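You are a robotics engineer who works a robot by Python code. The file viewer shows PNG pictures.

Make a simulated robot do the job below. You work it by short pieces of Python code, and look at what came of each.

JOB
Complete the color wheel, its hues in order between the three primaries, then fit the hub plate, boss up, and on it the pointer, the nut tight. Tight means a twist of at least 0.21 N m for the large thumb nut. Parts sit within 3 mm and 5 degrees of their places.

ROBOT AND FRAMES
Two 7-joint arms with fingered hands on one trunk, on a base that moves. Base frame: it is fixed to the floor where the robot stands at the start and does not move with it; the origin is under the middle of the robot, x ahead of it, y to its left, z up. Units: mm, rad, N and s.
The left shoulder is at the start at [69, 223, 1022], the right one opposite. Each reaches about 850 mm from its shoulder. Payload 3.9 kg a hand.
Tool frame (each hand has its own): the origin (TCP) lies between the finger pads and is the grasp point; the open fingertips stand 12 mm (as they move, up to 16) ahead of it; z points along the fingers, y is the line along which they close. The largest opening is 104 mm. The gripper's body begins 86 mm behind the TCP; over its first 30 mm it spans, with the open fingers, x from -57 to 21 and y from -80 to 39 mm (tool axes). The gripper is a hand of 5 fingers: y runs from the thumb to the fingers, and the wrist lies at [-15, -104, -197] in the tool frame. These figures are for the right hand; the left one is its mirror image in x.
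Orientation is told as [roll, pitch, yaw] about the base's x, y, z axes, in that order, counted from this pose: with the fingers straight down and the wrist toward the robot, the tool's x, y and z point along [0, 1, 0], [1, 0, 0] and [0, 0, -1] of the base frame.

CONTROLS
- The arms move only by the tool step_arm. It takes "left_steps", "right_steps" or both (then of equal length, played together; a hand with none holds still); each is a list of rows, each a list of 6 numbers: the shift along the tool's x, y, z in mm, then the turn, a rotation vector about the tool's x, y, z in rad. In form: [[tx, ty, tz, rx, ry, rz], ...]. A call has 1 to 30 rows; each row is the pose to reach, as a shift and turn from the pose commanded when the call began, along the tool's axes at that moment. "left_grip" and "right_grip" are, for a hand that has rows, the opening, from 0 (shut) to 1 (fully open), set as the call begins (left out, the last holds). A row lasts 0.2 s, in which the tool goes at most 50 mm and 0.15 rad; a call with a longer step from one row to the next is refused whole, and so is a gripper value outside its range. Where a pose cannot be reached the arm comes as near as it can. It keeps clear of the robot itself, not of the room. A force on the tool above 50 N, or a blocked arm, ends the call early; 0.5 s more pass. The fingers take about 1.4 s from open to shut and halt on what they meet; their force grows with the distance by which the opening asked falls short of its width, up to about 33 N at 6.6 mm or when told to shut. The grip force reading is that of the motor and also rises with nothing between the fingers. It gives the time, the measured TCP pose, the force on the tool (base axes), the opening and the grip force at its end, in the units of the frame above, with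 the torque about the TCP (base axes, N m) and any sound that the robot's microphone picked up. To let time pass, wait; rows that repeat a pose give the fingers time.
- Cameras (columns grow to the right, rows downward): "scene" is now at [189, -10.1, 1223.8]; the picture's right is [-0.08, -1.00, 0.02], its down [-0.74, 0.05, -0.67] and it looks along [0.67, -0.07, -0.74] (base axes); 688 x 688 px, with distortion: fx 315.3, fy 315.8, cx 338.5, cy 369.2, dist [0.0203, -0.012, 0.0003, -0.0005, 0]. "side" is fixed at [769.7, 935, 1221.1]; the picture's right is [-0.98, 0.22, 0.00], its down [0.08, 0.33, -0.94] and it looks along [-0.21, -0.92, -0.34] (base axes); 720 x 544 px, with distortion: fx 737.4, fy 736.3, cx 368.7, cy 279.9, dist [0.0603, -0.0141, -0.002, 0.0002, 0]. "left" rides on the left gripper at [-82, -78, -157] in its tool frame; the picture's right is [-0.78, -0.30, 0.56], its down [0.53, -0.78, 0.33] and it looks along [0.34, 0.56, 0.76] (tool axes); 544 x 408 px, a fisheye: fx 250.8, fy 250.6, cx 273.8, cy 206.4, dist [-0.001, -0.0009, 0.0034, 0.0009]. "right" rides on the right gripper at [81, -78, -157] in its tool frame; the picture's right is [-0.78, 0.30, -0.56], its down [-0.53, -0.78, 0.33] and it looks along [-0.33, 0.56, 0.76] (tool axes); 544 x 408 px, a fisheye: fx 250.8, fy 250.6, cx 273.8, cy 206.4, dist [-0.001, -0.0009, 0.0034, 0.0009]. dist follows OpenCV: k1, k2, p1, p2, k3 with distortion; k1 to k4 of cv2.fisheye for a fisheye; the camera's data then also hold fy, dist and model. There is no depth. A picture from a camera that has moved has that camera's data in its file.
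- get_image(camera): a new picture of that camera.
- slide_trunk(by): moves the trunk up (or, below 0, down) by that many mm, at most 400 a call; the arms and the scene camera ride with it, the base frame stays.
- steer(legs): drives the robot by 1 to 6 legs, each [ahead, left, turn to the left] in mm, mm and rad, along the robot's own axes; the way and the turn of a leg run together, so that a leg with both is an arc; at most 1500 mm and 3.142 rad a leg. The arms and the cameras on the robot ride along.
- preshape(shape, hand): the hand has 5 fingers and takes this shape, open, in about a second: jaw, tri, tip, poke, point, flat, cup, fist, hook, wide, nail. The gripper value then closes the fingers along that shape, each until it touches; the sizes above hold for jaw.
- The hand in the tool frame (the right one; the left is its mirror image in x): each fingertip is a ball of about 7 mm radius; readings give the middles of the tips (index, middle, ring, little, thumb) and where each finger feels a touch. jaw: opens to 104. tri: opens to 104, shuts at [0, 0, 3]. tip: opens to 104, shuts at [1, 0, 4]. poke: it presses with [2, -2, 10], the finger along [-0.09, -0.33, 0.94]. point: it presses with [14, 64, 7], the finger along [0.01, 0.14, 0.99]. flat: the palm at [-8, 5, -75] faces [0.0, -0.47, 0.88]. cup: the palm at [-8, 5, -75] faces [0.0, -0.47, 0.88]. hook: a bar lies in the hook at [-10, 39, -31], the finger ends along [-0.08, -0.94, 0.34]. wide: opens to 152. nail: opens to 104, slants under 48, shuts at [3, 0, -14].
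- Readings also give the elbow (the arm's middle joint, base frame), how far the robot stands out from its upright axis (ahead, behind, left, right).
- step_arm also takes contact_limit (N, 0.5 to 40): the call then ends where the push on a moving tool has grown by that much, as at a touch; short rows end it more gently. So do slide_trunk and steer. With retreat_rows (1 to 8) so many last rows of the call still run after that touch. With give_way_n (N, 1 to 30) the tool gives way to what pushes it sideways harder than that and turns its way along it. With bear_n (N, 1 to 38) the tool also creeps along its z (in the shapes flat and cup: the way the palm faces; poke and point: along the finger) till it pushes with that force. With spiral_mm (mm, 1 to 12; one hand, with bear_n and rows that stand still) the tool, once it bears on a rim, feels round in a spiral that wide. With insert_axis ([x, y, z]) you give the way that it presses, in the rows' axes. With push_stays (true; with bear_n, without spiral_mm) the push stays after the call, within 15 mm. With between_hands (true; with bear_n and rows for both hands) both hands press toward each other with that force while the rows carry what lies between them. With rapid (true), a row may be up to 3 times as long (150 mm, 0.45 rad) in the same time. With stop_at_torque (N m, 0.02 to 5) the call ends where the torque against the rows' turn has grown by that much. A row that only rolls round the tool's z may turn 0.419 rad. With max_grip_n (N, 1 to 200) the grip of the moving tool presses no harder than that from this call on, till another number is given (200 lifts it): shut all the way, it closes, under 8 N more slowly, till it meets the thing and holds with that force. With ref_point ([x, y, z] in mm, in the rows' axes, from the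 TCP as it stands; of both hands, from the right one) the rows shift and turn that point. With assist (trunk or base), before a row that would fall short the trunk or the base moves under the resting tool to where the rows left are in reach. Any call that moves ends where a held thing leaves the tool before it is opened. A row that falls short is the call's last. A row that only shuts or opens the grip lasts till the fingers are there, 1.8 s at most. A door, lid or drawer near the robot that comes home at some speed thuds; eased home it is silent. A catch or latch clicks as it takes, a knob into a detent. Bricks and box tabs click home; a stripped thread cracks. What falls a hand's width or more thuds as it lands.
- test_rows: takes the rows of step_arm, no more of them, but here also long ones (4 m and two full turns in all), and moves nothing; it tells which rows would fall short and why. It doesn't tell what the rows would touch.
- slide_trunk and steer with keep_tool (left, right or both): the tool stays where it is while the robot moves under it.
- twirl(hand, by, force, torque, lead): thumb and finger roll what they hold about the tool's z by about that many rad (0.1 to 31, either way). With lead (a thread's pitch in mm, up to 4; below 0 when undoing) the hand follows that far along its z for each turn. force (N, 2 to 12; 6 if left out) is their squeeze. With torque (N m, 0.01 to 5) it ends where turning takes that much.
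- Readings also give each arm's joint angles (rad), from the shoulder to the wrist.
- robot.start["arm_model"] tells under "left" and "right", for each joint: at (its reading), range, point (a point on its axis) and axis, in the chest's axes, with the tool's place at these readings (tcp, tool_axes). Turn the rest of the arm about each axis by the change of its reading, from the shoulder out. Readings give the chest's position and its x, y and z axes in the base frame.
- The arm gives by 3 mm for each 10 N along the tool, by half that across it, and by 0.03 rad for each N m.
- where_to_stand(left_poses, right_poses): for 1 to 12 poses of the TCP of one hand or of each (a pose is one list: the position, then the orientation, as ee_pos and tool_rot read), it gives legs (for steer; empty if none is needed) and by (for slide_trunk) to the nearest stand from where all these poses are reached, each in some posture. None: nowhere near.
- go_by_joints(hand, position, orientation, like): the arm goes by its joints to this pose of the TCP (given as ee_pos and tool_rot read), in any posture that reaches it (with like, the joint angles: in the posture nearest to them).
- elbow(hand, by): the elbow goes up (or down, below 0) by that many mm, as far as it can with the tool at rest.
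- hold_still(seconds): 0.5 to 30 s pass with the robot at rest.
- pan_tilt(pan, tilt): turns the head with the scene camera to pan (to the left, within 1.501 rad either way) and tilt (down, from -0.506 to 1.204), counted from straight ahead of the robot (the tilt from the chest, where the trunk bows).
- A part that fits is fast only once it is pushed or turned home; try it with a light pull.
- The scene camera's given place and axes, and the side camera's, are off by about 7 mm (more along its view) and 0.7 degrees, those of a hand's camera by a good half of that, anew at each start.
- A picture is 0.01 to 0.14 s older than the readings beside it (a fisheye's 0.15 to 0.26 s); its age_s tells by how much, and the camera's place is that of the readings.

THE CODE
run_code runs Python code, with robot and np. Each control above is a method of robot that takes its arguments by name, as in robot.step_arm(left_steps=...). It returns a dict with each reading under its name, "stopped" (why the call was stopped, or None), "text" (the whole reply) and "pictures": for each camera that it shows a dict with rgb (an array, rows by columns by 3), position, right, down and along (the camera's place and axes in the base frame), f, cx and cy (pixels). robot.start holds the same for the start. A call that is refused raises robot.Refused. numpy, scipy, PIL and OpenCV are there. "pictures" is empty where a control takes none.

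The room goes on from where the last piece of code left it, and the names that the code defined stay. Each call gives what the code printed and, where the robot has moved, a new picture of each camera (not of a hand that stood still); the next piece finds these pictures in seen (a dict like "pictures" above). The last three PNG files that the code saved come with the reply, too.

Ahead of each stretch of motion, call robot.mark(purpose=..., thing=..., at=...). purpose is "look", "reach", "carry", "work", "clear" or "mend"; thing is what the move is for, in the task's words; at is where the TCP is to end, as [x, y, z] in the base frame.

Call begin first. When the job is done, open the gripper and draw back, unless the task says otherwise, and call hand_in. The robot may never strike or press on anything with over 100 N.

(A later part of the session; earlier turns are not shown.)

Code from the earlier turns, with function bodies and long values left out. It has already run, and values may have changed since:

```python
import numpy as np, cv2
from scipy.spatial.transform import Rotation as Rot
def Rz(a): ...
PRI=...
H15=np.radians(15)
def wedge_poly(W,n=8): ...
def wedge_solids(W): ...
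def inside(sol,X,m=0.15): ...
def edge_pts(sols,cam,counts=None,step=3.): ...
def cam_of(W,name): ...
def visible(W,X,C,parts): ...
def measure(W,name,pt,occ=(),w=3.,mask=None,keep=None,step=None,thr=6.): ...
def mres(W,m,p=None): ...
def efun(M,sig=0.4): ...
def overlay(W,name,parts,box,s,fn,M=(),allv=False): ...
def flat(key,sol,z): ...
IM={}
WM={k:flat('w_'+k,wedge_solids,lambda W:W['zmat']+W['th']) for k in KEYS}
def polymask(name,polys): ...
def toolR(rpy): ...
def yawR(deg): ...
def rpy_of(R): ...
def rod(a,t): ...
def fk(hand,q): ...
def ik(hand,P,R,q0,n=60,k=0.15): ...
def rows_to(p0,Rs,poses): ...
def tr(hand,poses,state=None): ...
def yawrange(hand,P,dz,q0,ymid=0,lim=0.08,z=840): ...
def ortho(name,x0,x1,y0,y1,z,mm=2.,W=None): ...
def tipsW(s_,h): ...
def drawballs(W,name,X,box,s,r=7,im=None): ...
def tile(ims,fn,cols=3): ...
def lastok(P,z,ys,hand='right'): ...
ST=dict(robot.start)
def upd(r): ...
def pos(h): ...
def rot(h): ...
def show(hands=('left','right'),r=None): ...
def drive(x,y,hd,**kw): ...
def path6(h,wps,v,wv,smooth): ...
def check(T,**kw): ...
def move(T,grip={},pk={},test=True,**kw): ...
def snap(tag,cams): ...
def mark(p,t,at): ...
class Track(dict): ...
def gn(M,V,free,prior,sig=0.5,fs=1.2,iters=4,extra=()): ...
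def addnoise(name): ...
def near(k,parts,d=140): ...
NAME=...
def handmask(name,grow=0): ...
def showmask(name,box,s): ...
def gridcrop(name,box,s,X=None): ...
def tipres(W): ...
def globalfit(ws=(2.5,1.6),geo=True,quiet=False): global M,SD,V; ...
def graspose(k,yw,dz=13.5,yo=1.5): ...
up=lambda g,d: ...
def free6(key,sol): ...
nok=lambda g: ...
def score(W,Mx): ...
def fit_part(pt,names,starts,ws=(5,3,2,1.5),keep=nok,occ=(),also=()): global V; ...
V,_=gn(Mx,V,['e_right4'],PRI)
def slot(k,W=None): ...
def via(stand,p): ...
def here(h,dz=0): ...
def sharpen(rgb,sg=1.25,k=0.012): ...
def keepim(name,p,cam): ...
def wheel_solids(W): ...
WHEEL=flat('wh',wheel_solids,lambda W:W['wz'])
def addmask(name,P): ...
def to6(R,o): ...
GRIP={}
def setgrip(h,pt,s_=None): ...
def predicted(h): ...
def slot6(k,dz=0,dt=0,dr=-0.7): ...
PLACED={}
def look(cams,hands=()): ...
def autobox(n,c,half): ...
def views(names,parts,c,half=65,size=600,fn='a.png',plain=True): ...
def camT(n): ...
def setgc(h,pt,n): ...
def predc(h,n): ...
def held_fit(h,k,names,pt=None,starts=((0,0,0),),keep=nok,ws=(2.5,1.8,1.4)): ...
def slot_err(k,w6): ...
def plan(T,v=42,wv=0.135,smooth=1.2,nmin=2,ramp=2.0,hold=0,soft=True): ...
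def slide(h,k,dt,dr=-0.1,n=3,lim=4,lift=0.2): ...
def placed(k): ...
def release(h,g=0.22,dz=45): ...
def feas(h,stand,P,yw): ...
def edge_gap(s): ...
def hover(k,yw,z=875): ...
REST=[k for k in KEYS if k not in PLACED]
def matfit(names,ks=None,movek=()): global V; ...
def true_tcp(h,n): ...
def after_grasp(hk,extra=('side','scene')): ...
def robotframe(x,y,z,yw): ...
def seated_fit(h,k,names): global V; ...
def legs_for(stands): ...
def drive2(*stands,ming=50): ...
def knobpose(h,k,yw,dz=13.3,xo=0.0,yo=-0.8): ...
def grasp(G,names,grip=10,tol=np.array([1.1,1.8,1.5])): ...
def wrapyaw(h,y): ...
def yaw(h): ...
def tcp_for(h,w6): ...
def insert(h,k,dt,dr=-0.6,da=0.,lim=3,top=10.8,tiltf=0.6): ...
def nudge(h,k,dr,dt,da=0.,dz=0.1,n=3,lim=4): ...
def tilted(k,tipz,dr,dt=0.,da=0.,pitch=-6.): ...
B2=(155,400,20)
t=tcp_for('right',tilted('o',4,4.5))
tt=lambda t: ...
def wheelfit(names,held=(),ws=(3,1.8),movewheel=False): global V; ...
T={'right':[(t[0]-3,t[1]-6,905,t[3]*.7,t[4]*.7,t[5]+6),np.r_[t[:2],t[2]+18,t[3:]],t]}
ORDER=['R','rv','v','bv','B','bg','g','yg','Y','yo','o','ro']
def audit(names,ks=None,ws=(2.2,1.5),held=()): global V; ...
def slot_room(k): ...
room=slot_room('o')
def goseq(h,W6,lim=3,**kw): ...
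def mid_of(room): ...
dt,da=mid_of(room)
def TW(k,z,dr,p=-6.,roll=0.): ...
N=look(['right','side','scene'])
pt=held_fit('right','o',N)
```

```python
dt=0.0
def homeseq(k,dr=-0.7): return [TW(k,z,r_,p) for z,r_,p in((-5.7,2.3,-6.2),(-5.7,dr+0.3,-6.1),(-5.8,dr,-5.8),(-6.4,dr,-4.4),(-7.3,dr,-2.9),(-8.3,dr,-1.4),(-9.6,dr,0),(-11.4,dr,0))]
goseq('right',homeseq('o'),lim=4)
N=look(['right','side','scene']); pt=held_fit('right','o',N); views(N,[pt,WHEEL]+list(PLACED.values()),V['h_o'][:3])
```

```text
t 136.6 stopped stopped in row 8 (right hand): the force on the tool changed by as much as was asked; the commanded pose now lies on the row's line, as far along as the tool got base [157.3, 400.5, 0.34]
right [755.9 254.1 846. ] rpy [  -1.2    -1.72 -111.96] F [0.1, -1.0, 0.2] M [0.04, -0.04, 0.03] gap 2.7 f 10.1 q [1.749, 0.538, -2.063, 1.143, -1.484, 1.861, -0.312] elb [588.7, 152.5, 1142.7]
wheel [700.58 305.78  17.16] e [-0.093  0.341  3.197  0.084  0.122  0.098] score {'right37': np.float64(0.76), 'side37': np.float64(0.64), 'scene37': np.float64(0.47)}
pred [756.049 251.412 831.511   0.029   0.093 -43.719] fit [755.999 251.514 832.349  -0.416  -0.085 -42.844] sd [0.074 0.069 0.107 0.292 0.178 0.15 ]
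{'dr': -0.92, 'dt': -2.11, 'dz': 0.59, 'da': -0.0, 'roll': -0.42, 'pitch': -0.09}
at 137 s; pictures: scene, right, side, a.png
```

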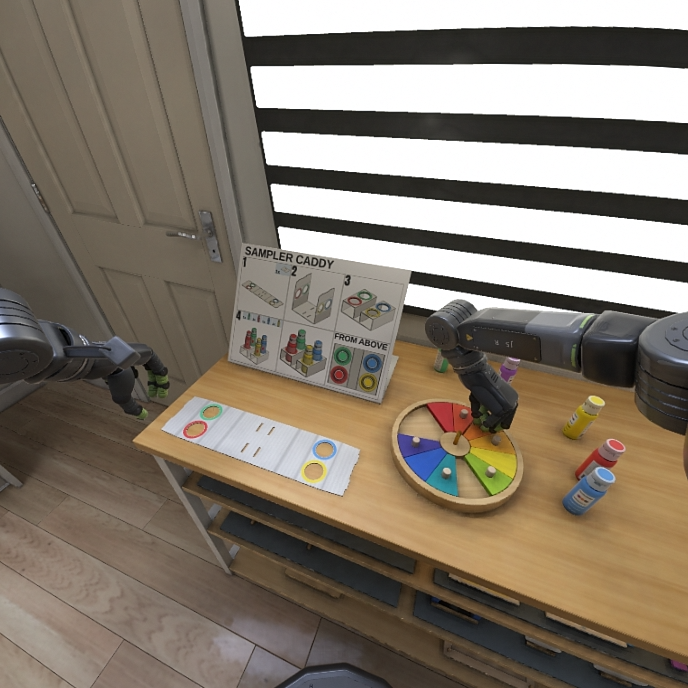

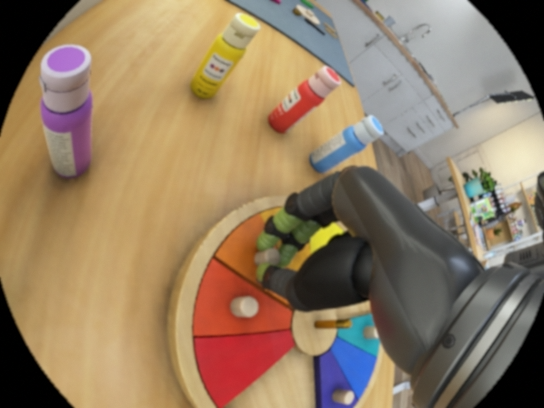

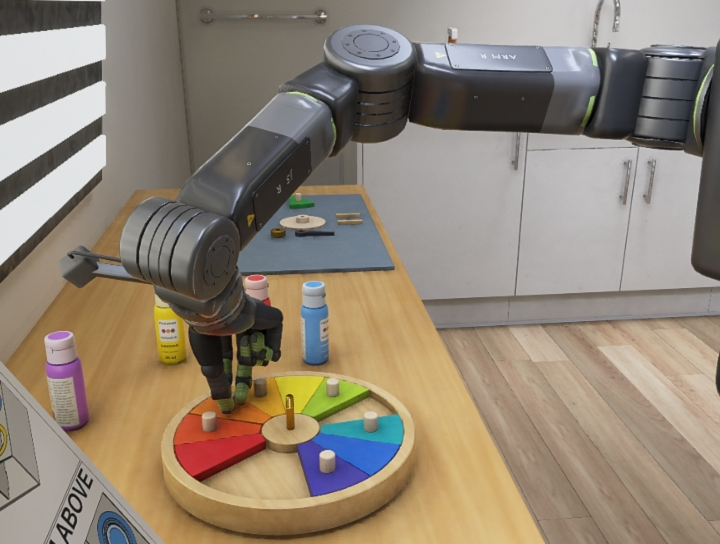

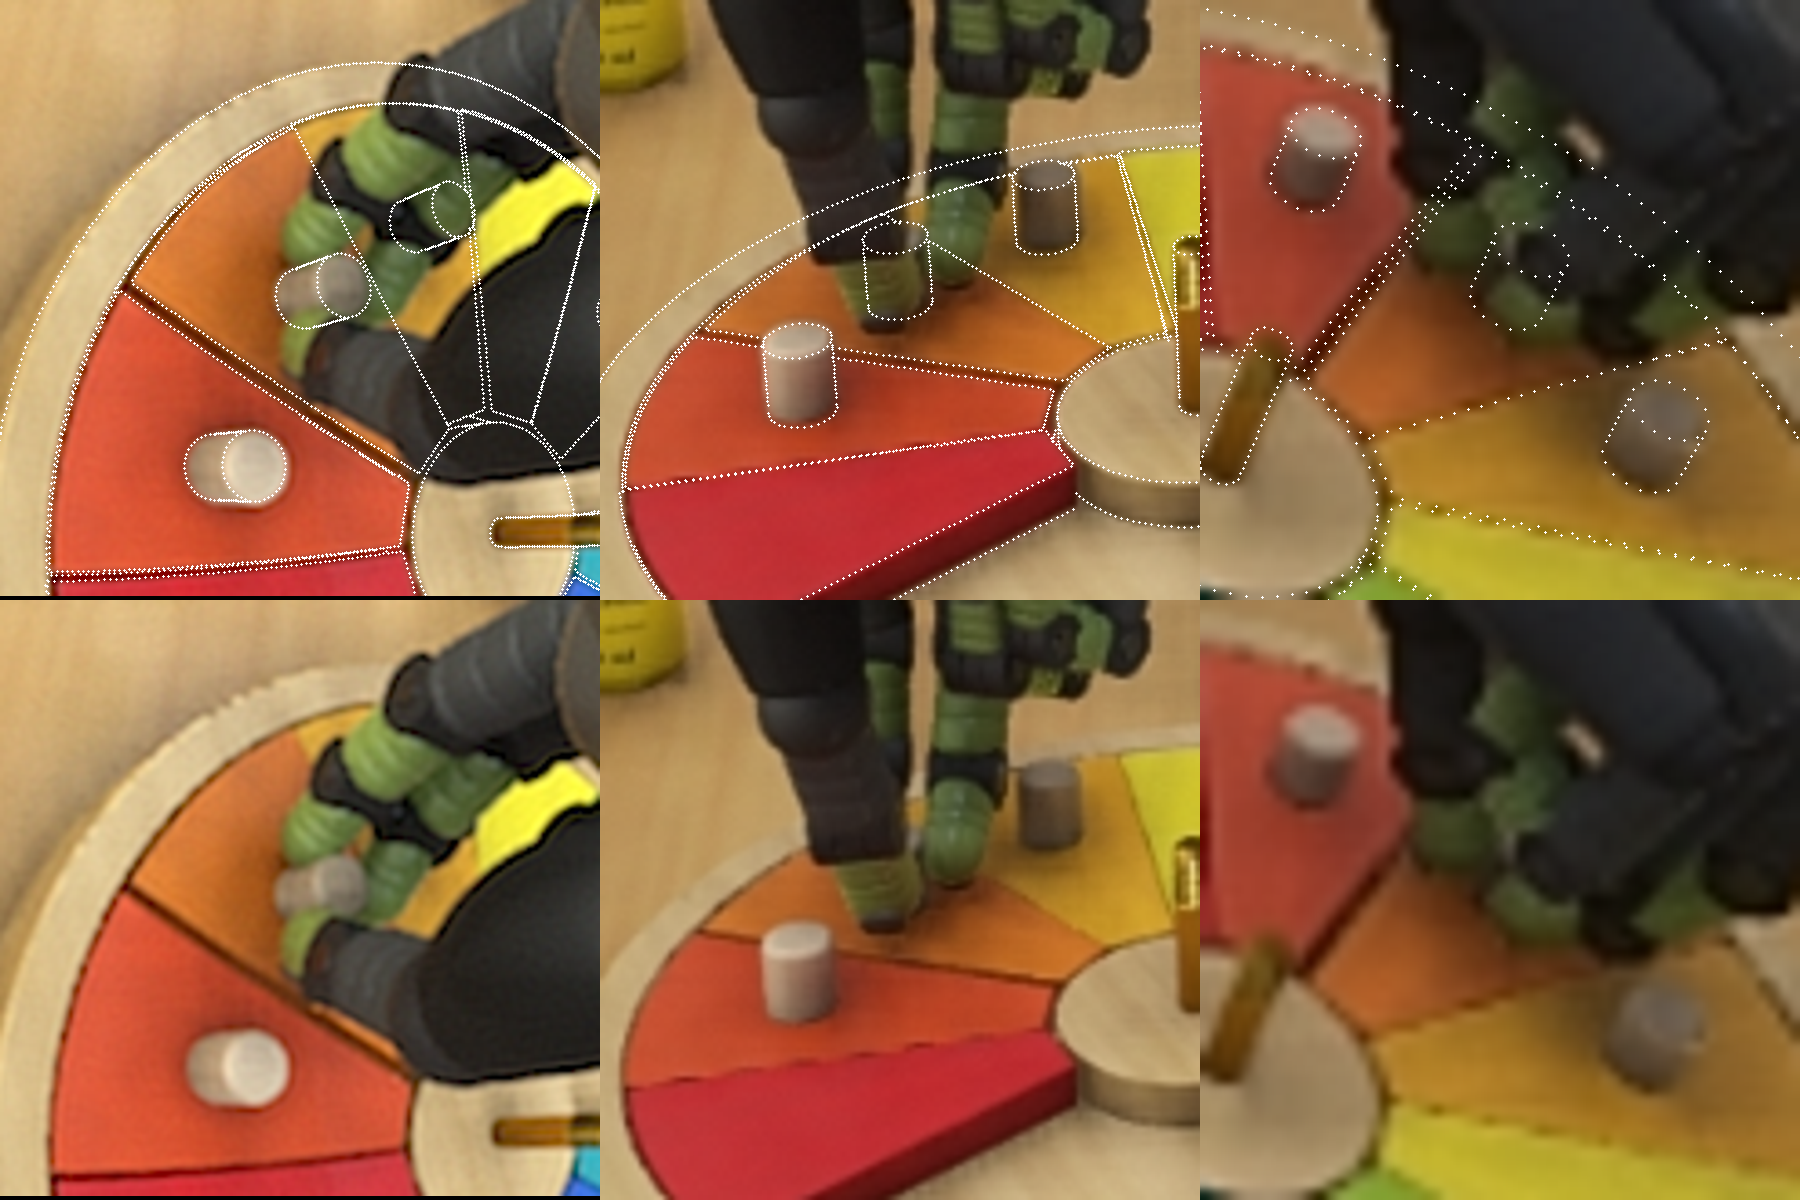

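```python
mark('work',NAME['o'],pos('right'))
nudge('right','o',0.3,1.7,0)
N=look(['right','side','scene']); pt=held_fit('right','o',N)
mark('clear',NAME['o'],pos('right')+[0,0,45])
release('right',0.19); placed('o'); show(['right'])
N=look(['right','side','scene']); wheelfit(N,ws=(4,2.5,1.6)); audit(N)
views(N,[WHEEL]+list(PLACED.values()),slot('o')[:3],half=85,size=640)
```

```text
t 137.3 stopped None base [157.3, 400.5, 0.34]
right [758.  257.1 846. ] rpy [  -1.26   -1.72 -111.9 ] F [-0.3, -0.6, -0.5] M [0.01, -0.02, 0.01] gap 4.1 f 7.3 q [1.747, 0.532, -2.061, 1.133, -1.484, 1.861, -0.318] elb [584.4, 154.8, 1140.8]
wheel [700.58 305.78  17.16] e [-0.314  0.603  1.378  0.384  0.106  0.02 ] score {'right38': np.float64(0.78), 'side38': np.float64(0.64), 'scene38': np.float64(0.35)}
pred [757.669 253.878 832.247  -0.442  -0.144 -42.706] fit [757.657 253.802 832.432  -1.744  -0.696 -42.306] sd [0.076 0.079 0.105 0.292 0.168 0.164]
{'dr': -1.26, 'dt': 0.7, 'dz': 0.67, 'da': 0.53, 'roll': -1.74, 'pitch': -0.7}
t 140.1 stopped None base [157.3, 400.5, 0.34]
right [756.7 256.9 891.5] rpy [  -1.15   -1.66 -111.84] F [-0.5, -0.5, 0.8] M [-0.03, -0.01, 0.01] gap 19.7 f 0.2 q [1.831, 0.539, -2.073, 1.155, -1.443, 1.916, -0.332] elb [584.7, 152.6, 1171.6]
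bg {'dr': 0.01, 'dt': -0.33, 'dz': 0.0, 'da': -0.57, 'roll': 0.0, 'pitch': 0.0}
yo {'dr': 0.09, 'dt': -0.76, 'dz': 0.0, 'da': -1.03, 'roll': 0.0, 'pitch': 0.0}
yg {'dr': -0.16, 'dt': 0.98, 'dz': 0.0, 'da': -0.16, 'roll': 0.0, 'pitch': 0.0}
ro {'dr': 0.37, 'dt': -0.22, 'dz': 0.0, 'da': -0.15, 'roll': 0.0, 'pitch': 0.0}
bv {'dr': -0.22, 'dt': 0.29, 'dz': 0.0, 'da': -0.5, 'roll': 0.0, 'pitch': 0.0}
o {'dr': -0.5, 'dt': 1.37, 'dz': 0.0, 'da': -0.27, 'roll': 0.0, 'pitch': 0.0}
at 140 s; pictures: scene, right, side, a.png
```

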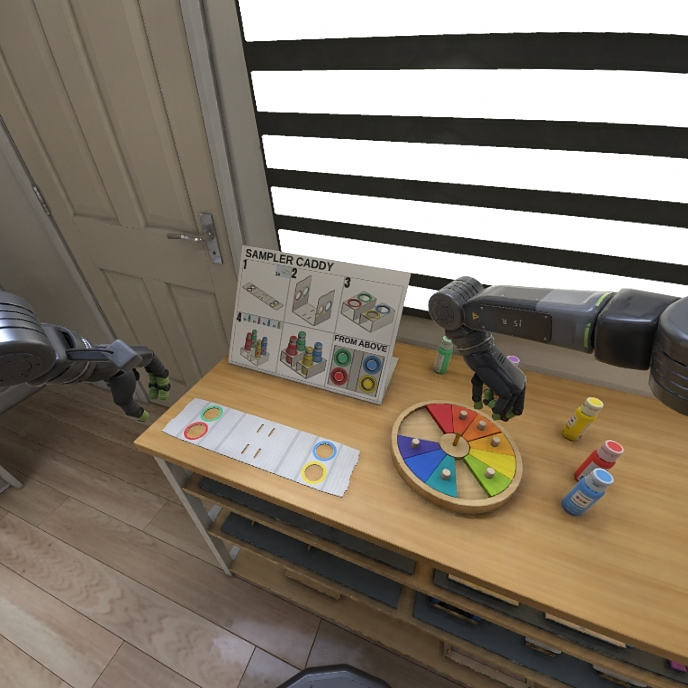

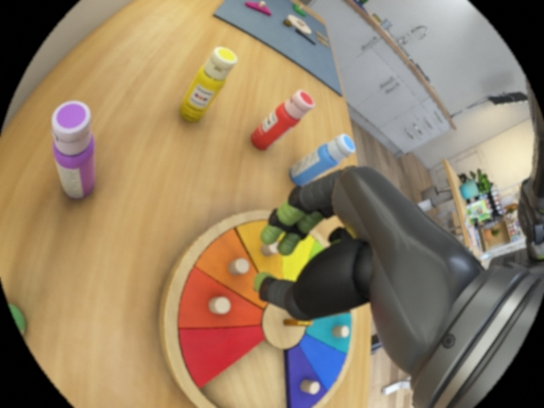

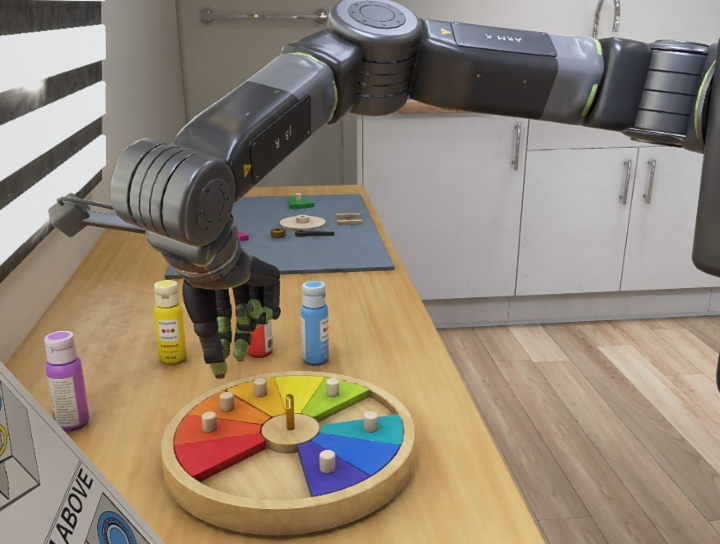

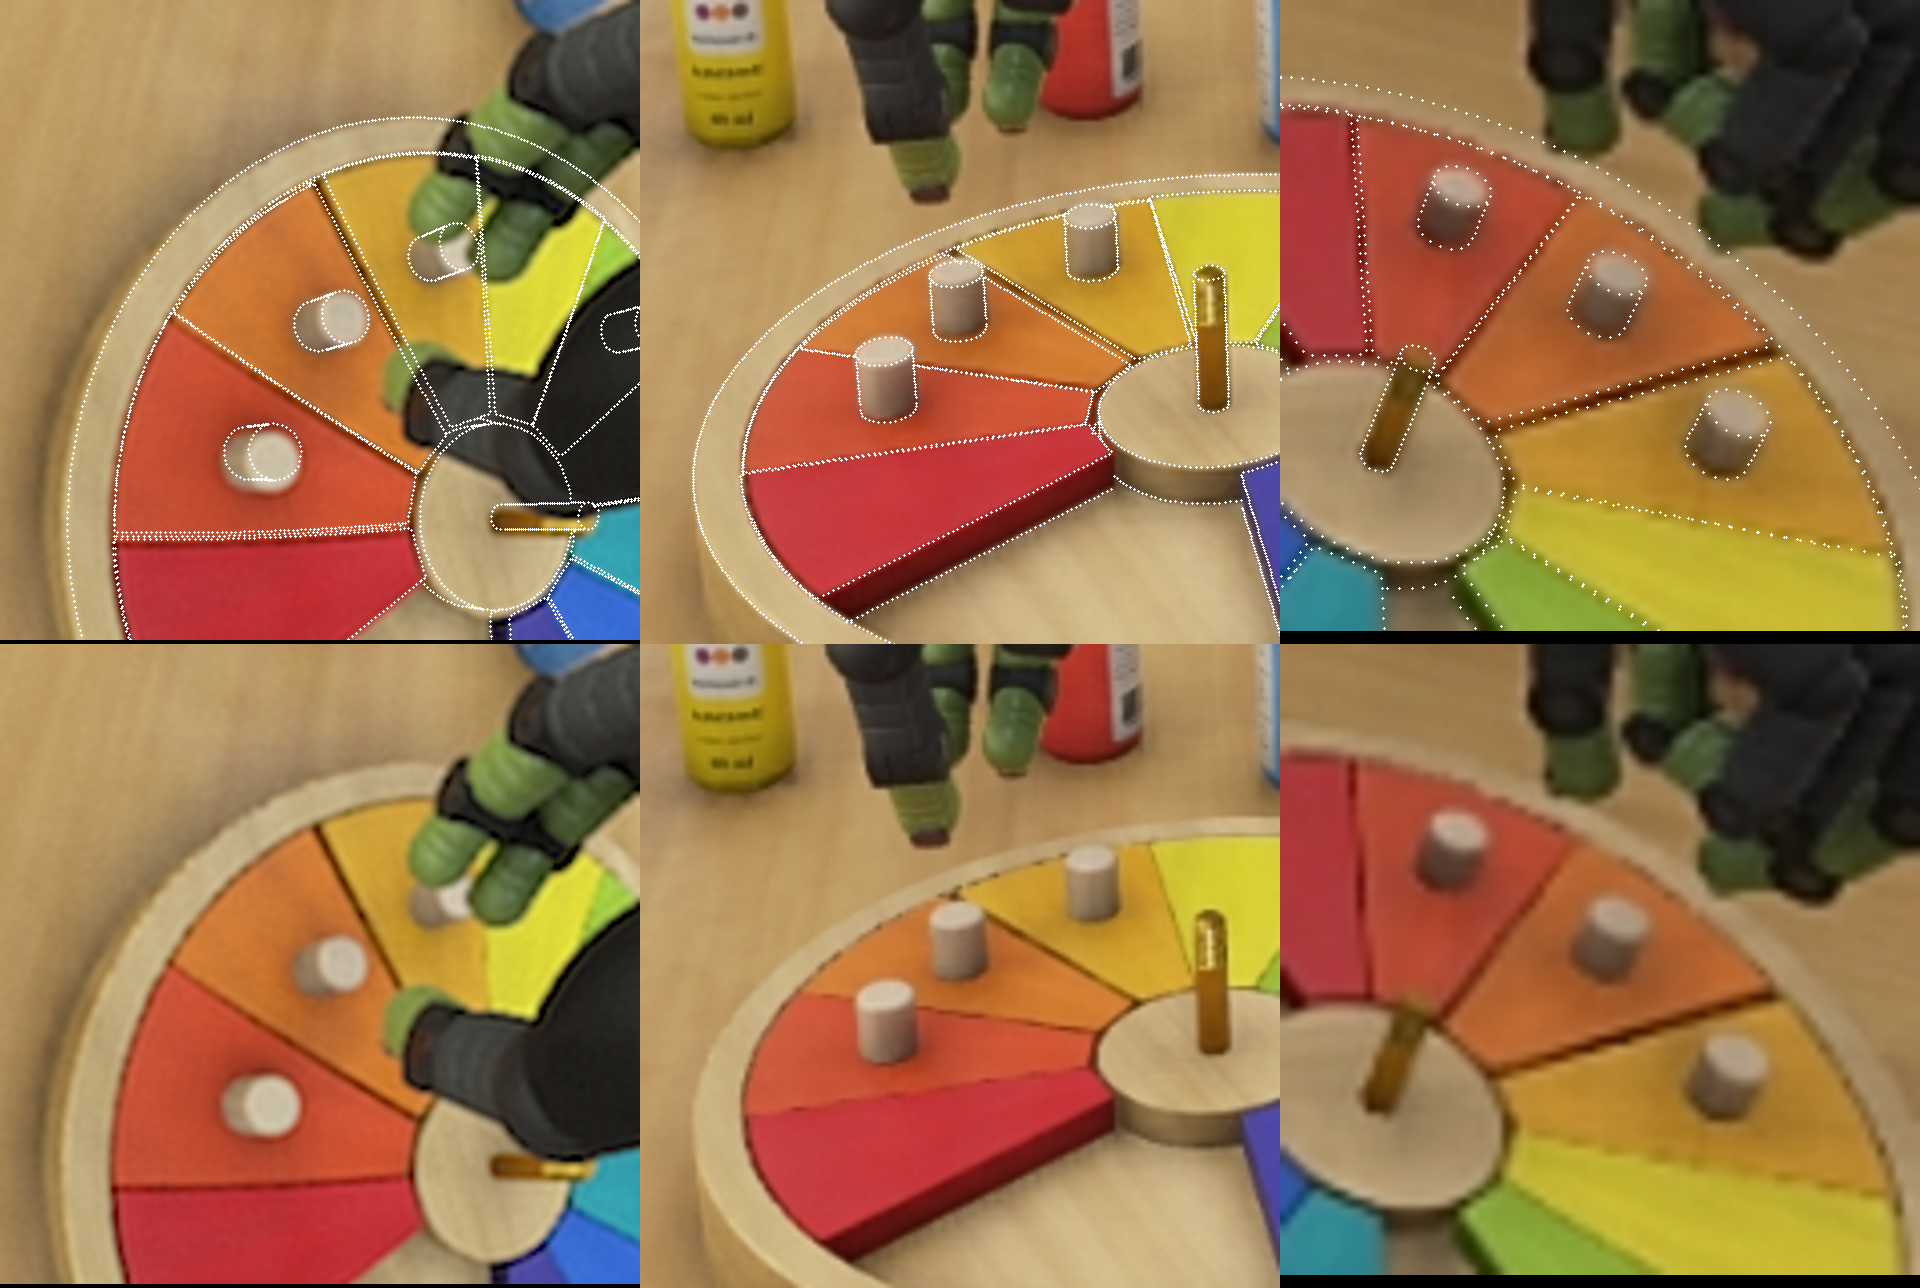

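```python
A4=(80,-555,-8); print(edge_gap(A4))
for h,k,y in[('left','rv',82),('right','v',24)]: print(' ',k,feas(h,A4,(*V['w_'+k][:2],835),y))
for stand,L in [((150,260,-10),[('left','rv',-85),('right','v',15)]),((155,320,-5),[('left','rv',-85),('right','v',15)]),((155,290,-7),[('left','rv',-85),('right','v',15)])]:
    print(stand,edge_gap(stand))
    for h,k,y in L: print(' ',k,feas(h,stand,(*slot(k)[:2],865),y))
gl,gr=knobpose('left','rv',82),knobpose('right','v',24)
T={'right':[(748,255,940,-95),(700,290,965,-20)]}
print(check(T)); print(check({'right':T['right']+[via(A4,gr)],'left':[via(A4,gl)]}))
print(legs_for([(100,130,-8),A4]))
```

```text
56.78876250000002
  rv left yaw 82: err 0 margin 0.15 q [ 1.46  0.24 -1.48  0.86  0.86 -1.86  2.14] elbow [ 466. -321. 1061.] wrist [ 697. -516. 1032.] reach 589
  v right yaw 24: err 0 margin 0.03 q [ 1.54  0.2  -1.67  0.88 -1.68  0.76 -2.97] elbow [ 394. -866. 1084.] wrist [ 660. -731. 1032.] reach 588
(150, 260, -10) 64.18035000000003
  rv left yaw -85: err 0 margin 0.63 q [ 1.19  0.63 -0.89  1.21  1.58 -1.37 -0.91] elbow [ 499.  614. 1010.] wrist [ 760.  469. 1062.] reach 541
  v right yaw 15: err 0 margin 0.15 q [ 1.65 -0.25 -1.79  1.03 -2.02  0.99 -2.08] elbow [ 469.   85. 1118.] wrist [ 621.  341. 1062.] reach 567
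(155, 320, -5) 64.87720000000002
  rv left yaw -85: err 0 margin 0.66 q [ 1.26  0.39 -0.95  1.08  1.51 -1.35 -0.88] elbow [ 506.  626. 1012.] wrist [ 760.  469. 1062.] reach 561
  v right yaw 15: err 0 margin 0.45 q [ 1.69  0.05 -1.82  1.35 -2.08  1.01 -1.96] elbow [ 495.   74. 1132.] wrist [ 621.  341. 1062.] reach 517
(155, 290, -7) 62.040025000000014
  rv left yaw -85: err 0 margin 0.65 q [ 1.23  0.51 -0.93  1.16  1.55 -1.36 -0.89] elbow [ 504.  622. 1010.] wrist [ 760.  469. 1062.] reach 550
  v right yaw 15: err 0 margin 0.32 q [ 1.68 -0.08 -1.82  1.23 -2.06  1.   -1.99] elbow [ 488.   76. 1128.] wrist [ 621.  341. 1062.] reach 538
every row is in reach
every row is in reach
([[-84.87912791756364, -265.9543380611995, -0.4796263401595464], [75.52821278281341, -681.1170891071771, 0.0]], 56.78876250000002)
at 140 s; pictures: scene, side
```

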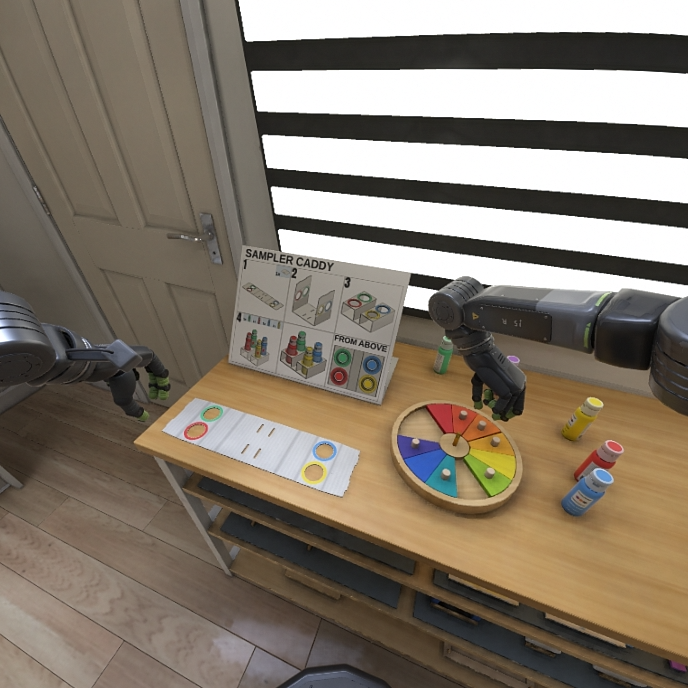

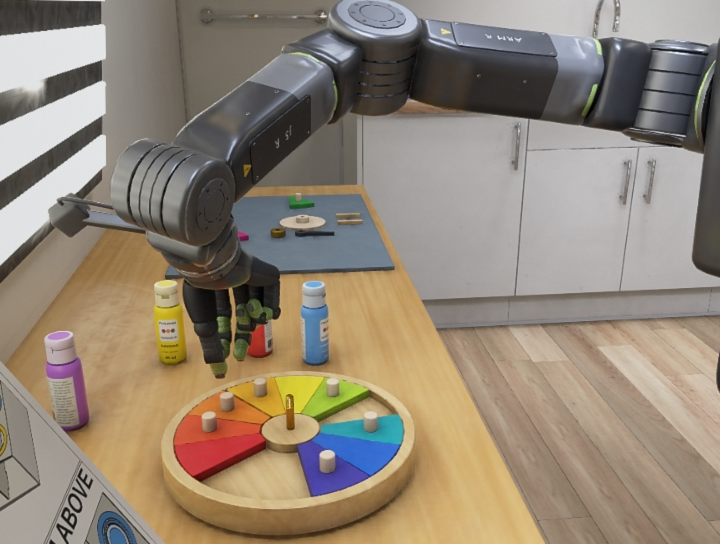

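```python
gl,gr=knobpose('left','rv',76),knobpose('right','v',19)
mark('reach','red-violet and violet wedges',gl)
move(T,grip={'right':0.3},pk=dict(soft=False)); show(['right'])
drive2((100,130,-8),A4); show(); print(edge_gap(ST['robot x, y, heading']))
print(check({'left':[up(gl,60),gl],'right':[up(gr,60),gr]}))
move({'left':[up(gl,60),up(gl,30)],'right':[up(gr,60),up(gr,30)]},pk=dict(v=36)); show()
N=look(['left','right','scene']); matfit(N[:2])
for h,n,g in(('left',N[0],gl),('right',N[1],gr)): print(h,'true',true_tcp(h,n)[0],'reading',pos(h),'goal',np.array(g))
tile([overlay(V,N[0],[WM[k] for k in REST],(200,100,500,350),3,None),overlay(V,N[1],[WM[k] for k in REST],(100,100,400,350),3,None)],'a.png',2)
```

```text
t 143.3 stopped None base [157.3, 400.5, 0.34]
right [701.8 289.3 964.5] rpy [ -0.17  -0.17 -19.77] F [0.1, 0.0, 0.8] M [0.02, -0.01, 0.0] gap 30.4 f 0.1 q [2.166, 0.937, -2.082, 2.082, -1.986, 1.497, -1.318] elb [523.1, 24.2, 1220.9]
legs [[-84.88, -265.95, -0.48], [75.53, -681.12, 0.0]] least gap 57
t 148.9 stopped None base [86.4, -548.3, -0.147]
left [ 621.  -359.4  966.2] rpy [  0.06  -0.17 -18.33] F [0.7, 0.0, -0.3] M [0.04, 0.01, -0.04] gap 27.0 f 0.0 q [2.108, 1.093, -2.012, 1.998, 1.272, -0.983, 0.843] elb [344.2, -72.3, 1193.1]
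right [ 514.3 -897.3  965.3] rpy [ -0.34  -0.06 -47.73] F [0.1, 0.4, -0.3] M [0.02, 0.0, 0.02] gap 30.4 f 0.1 q [2.166, 0.939, -2.082, 2.084, -1.986, 1.499, -1.318] elb [230.1, -1046.7, 1222.5]
51.05119824999997
every row is in reach
t 152.6 stopped None base [86.4, -548.3, -0.147]
left [ 725.1 -415.6  861.7] rpy [-0.17  0.   76.09] F [-0.5, -0.6, -0.5] M [0.02, 0.01, 0.02] gap 27.0 f 0.0 q [1.712, 0.281, -1.967, 1.045, 1.304, -1.674, 2.243] elb [477.2, -308.1, 1140.3]
right [ 750.1 -674.2  860.8] rpy [-0.11 -0.06 19.08] F [-0.1, -0.4, -0.2] M [0.01, 0.01, 0.0] gap 30.4 f 0.0 q [1.656, 0.22, -1.861, 0.976, -1.637, 0.719, -2.758] elb [398.0, -869.2, 1127.6]
left40 [-0.966  0.537 -0.749 -0.053 -0.134  0.06 ] {'w_rv': 0.86}
right40 [-0.655 -0.862 -0.264  0.014 -0.238  0.02 ] {'w_g': 0.52, 'w_v': 0.55}
left true [ 723.753 -415.846  862.866] reading [ 725.1 -415.6  861.7] goal [ 726.473 -413.562  831.426   76.   ]
right true [ 749.675 -672.562  860.498] reading [ 750.1 -674.2  860.8] goal [ 750.082 -674.395  831.426   19.   ]
at 153 s; pictures: scene, right, left, side, a.png
```

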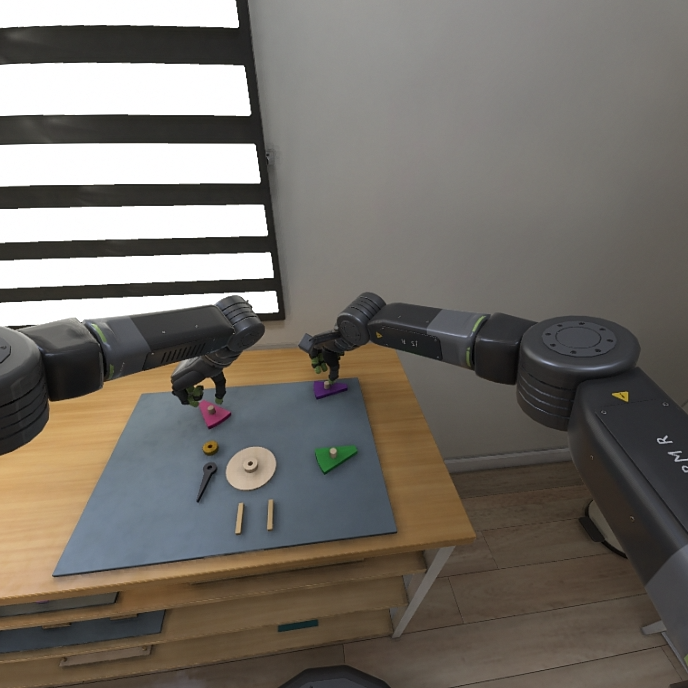

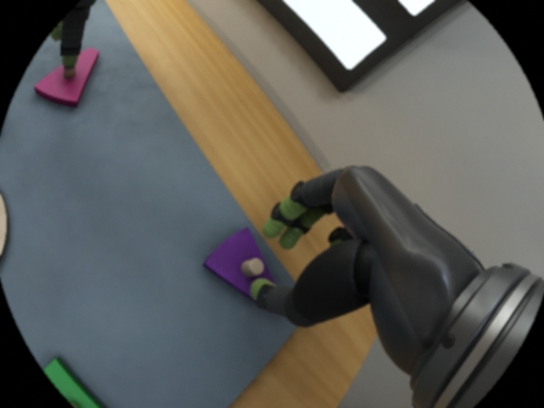

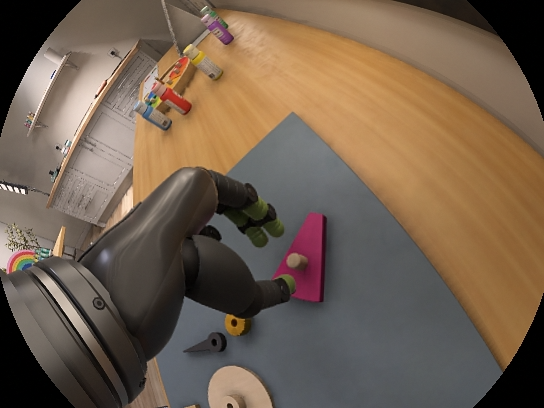

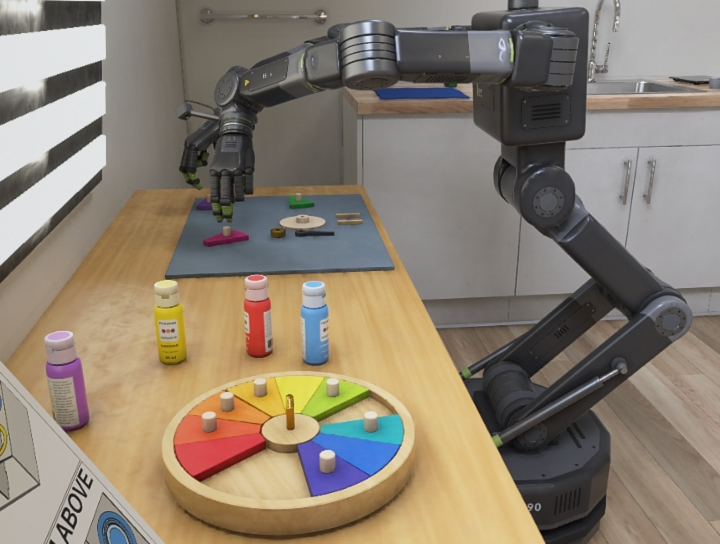

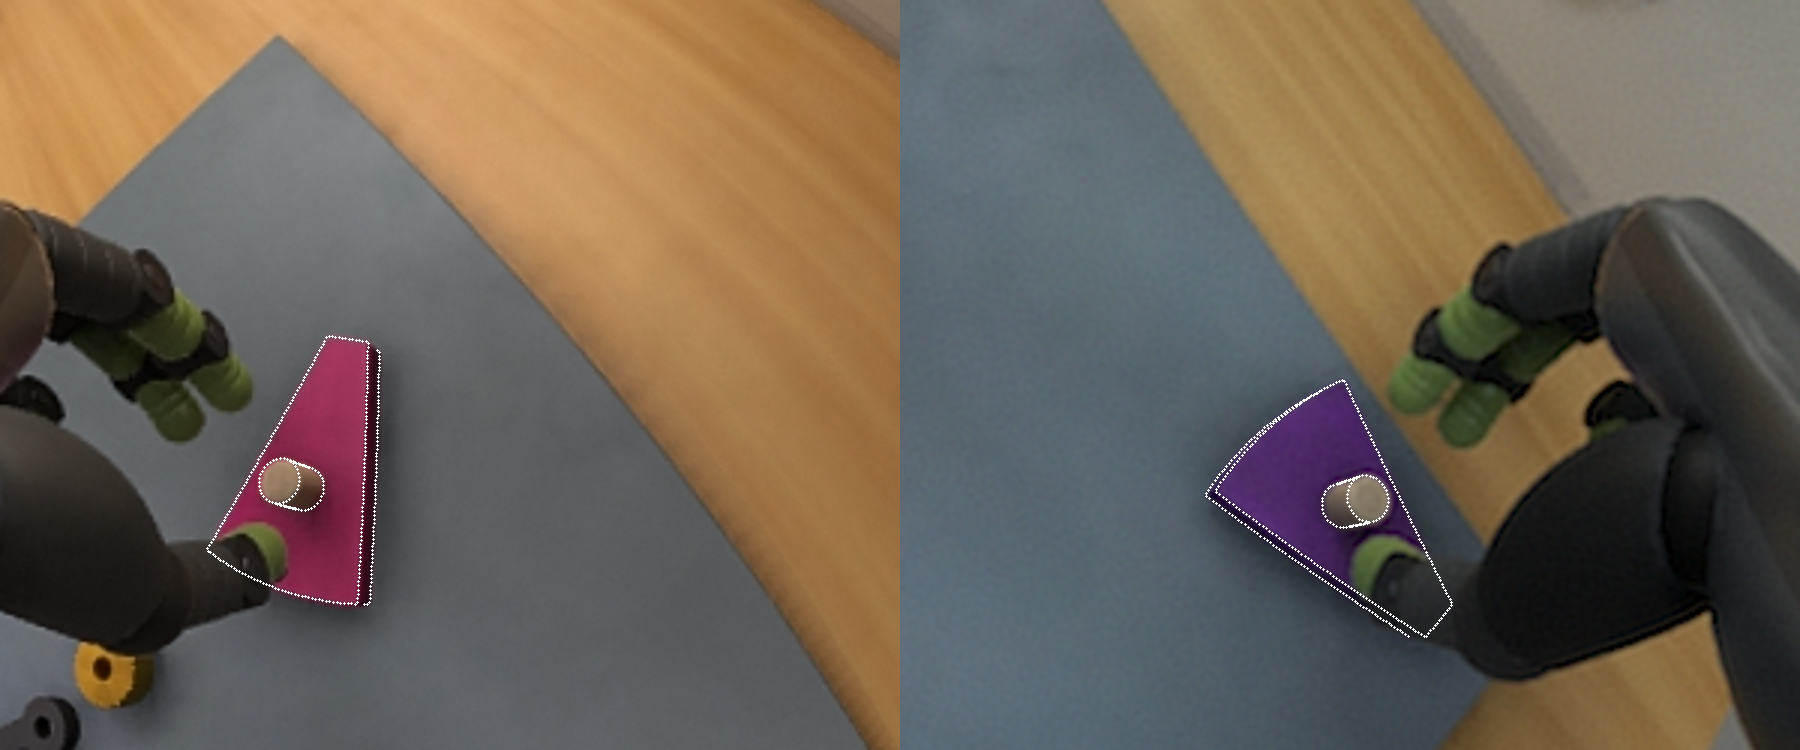

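```python
def matfit(names,ks=None):
    global V
    for n in names:
        h=IM[n]['cam']; c=pos(h) if h in('left','right') else None
        kk=[k for k in (ks or REST) if c is None or np.hypot(*(V['w_'+k][:2]-c[:2]))<260]
        for w in(4,2.5,1.6):
            Mx=[m for m in(measure(V,n,WM[k],w=w) for k in kk) if m and len(m['I'])>15]
            if Mx: V,_=gn(Mx,V,['e_'+n],PRI,iters=2)
        if not Mx:
            prev=[x for x in IM if IM[x]['cam']==h and x!=n][-1]; V['e_'+n]=V['e_'+prev].copy()
        print(n,V['e_'+n],{m['pt']['key']:round(float(score(V,[m])),2) for m in Mx})
if grasp({'left':gl,'right':gr},N):
    after_grasp({'left':'rv','right':'v'},())
    for h,k in(('left','rv'),('right','v')): print(k,tcp_for(h,slot6(k,14)))
```

```text
t 154.6 stopped None base [86.4, -548.3, -0.147]
left [ 728.7 -413.3  829.9] rpy [-0.17  0.   76.09] F [0.2, -1.1, 1.3] M [-0.01, -0.02, -0.01] gap 27.1 f 0.0 q [1.651, 0.26, -1.97, 0.988, 1.272, -1.628, 2.238] elb [476.5, -310.0, 1123.0]
right [ 751.1 -676.5  832.9] rpy [-0.11  0.06 19.08] F [0.0, 0.9, 0.2] M [0.02, 0.01, -0.03] gap 30.4 f 0.1 q [1.606, 0.208, -1.869, 0.942, -1.655, 0.677, -2.766] elb [397.7, -864.6, 1109.0]
left41 [-1.157  1.563 -0.544 -0.245 -0.133  0.091] {'w_rv': 0.7}
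right41 [-1.692 -0.513  1.005  0.05  -0.129  0.158] {'w_g': 0.19, 'w_v': 0.52}
left goal-true in tool [-0.226  0.958 -0.85 ]
right goal-true in tool [ 0.59  -0.722 -0.325]
t 156.5 stopped None base [86.4, -548.3, -0.147]
left [ 728.4 -414.4  829.5] rpy [-0.17  0.   76.09] F [-0.3, -0.6, 1.7] M [0.01, 0.02, 0.02] gap 5.7 f 9.8 q [1.649, 0.262, -1.97, 0.991, 1.272, -1.628, 2.239] elb [479.4, -309.4, 1121.1]
right [ 751.  -676.6  833. ] rpy [-0.11 -0.06 19.08] F [-0.4, 0.1, 0.0] M [0.0, 0.0, -0.02] gap 5.8 f 7.2 q [1.606, 0.208, -1.869, 0.942, -1.655, 0.677, -2.766] elb [397.7, -864.6, 1109.0]
left [[-7.4, 7.6, 4.0], [9.1, 10.6, 2.8], [24.1, -7.4, -60.9], [35.8, -8.1, -66.3], [0.5, -11.2, 2.9]] [[-4.8, 5.3, 4.2], [4.9, 6.9, 5.3], None, None, [-0.9, -7.2, 4.4]]
right [[9.4, 15.6, 4.0], [-8.4, 5.5, 2.5], [-24.9, -7.3, -61.0], [-36.0, -6.5, -66.5], [-0.5, -6.6, 3.8]] [[6.9, 10.5, 4.0], [-4.6, 5.9, 2.2], None, None, [1.4, -0.8, 3.8]]
left42 [-1.157  1.563 -0.544 -0.245 -0.133  0.091] {}
right42 [-0.327 -0.893  0.603  0.116 -0.001  0.09 ] {'w_g': 0.39}
rv score 0.86 [ 0.097  1.    -0.106 -0.062 -0.142 -0.522] in tool [-0.12   2.325 12.155]
v score 0.25 [2.673 2.288 0.033 0.104 0.16  0.534] in tool [ 2.927  1.034 14.531]
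rv [753.607 365.096 857.919  -0.087   0.085 -90.553]
v [717.25  378.493 860.282   0.078  -0.334   9.665]
at 157 s; pictures: scene, right, left, side, a.png
```

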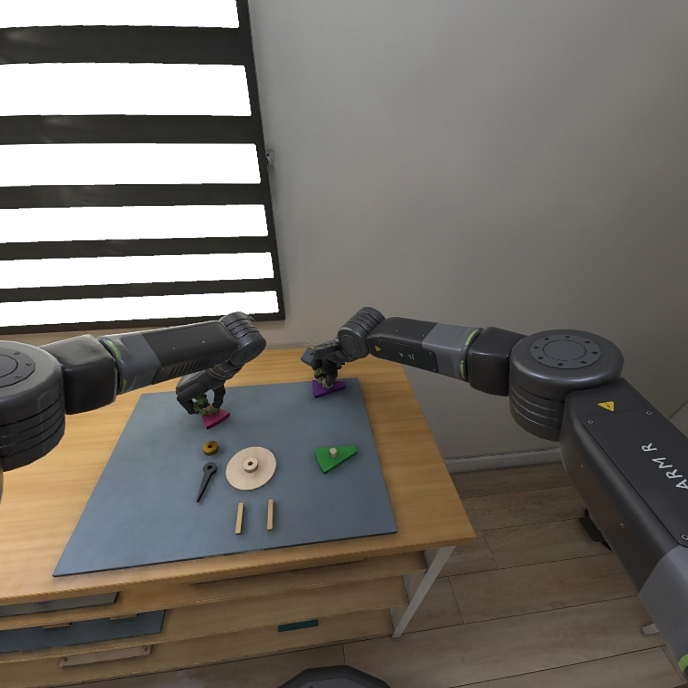

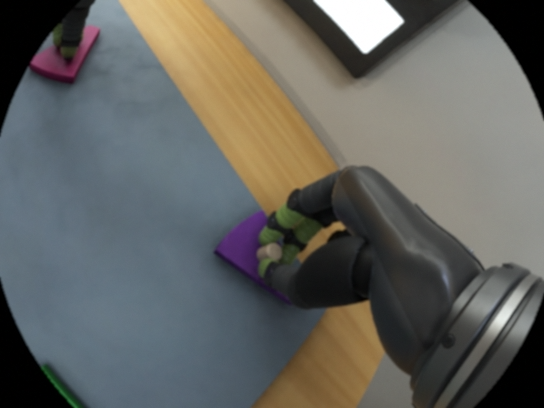

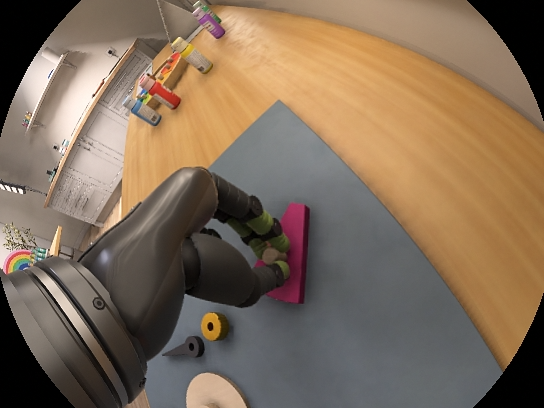

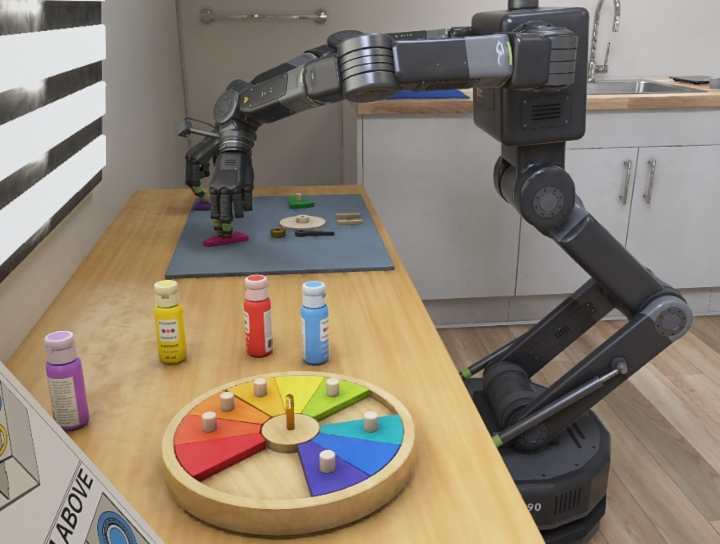

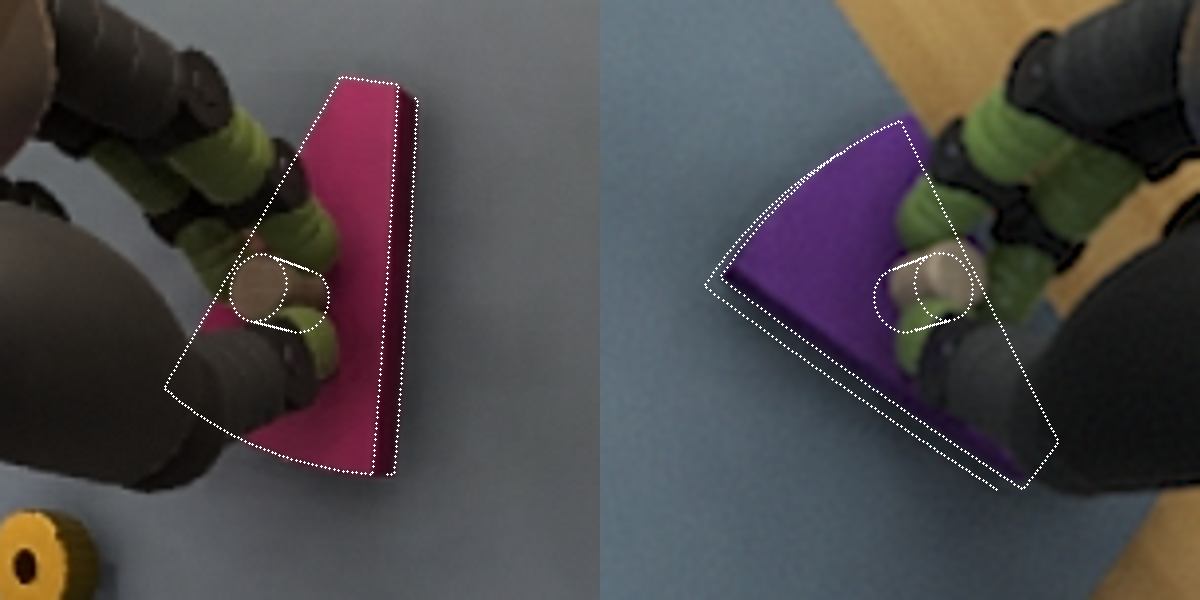

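```python
n='right42'; pt=free6('h_v',wedge_solids); tp,tR=true_tcp('right',n); b=PRI['h_v'][0]
print(fit_part(pt,[n],[np.r_[(tp+tR@[x,y,0])[:2],b[2:5],b[5]+a] for a in(-6,-3,0,3,6) for x,y in((2,5),(0,5),(2,3))],ws=(3,2,1.5))[0],V['h_v']-b,(V['h_v'][:3]-tp)@tR)
R,o=pt['pose'](V); GRIP['right']=(tR.T@R,(o-tp)@tR); setgc('right',pt,n)
bx_=autobox(n,o,62); overlay(V,n,[pt],bx_,600/(bx_[2]-bx_[0]),'b.png')
B1=(150,305,-6)
t=tcp_for('left',slot6('rv',14,1.0)); print(t)
T={'left':[here('left',55),via(B1,(t[0]-30,t[1]-10,960,t[5]+20))],'right':[here('right',55),via(B1,(600,-30,960,5))]}
print(check(T,v=30),check({'left':T['left']+[via(B1,(*t[:2],845,t[5]))],'right':T['right']},v=60,wv=0.2),legs_for([B1]))
mark('carry','red-violet and violet wedges',t)
move(T,pk=dict(v=30,soft=False)); show(); print(ST['left_touch'],ST['right_touch'])
```

```text
0.5036704520358878 [ 6.511  1.85   0.092 -0.198  0.085  0.97 ] [ 1.259  4.518 14.483]
[752.847 365.767 857.919  -0.087   0.085 -89.823]
every row is in reach every row is in reach ([[-44.0192678610893, 854.5977025936355, 0.04228024488034021]], np.float64(51.05119824999997))
t 162.5 stopped None base [86.4, -548.3, -0.147]
left [ 661.9 -521.5  960.3] rpy [ -0.34   0.17 -72.48] F [0.6, -0.3, 0.0] M [-0.01, 0.01, 0.01] gap 5.6 f 9.7 q [1.789, 0.653, -1.703, 1.433, 1.946, -0.944, -0.431] elb [445.7, -188.2, 1167.4]
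right [ 520.  -903.   957.6] rpy [0.52 0.11 2.35] F [-1.4, -0.9, 0.3] M [0.02, 0.0, 0.03] gap 4.5 f 9.9 q [2.082, 1.218, -1.993, 2.037, -1.857, 0.977, -2.403] elb [159.9, -1089.0, 1177.8]
[[-5.4, 4.6, 3.7], [5.6, 6.5, 5.2], None, None, [0.0, -5.6, 4.1]] [[5.8, 9.7, 4.3], [-4.7, 5.6, 2.9], None, None, [0.6, -2.3, 3.2]]
at 163 s; pictures: scene, right, left, side, b.png
```

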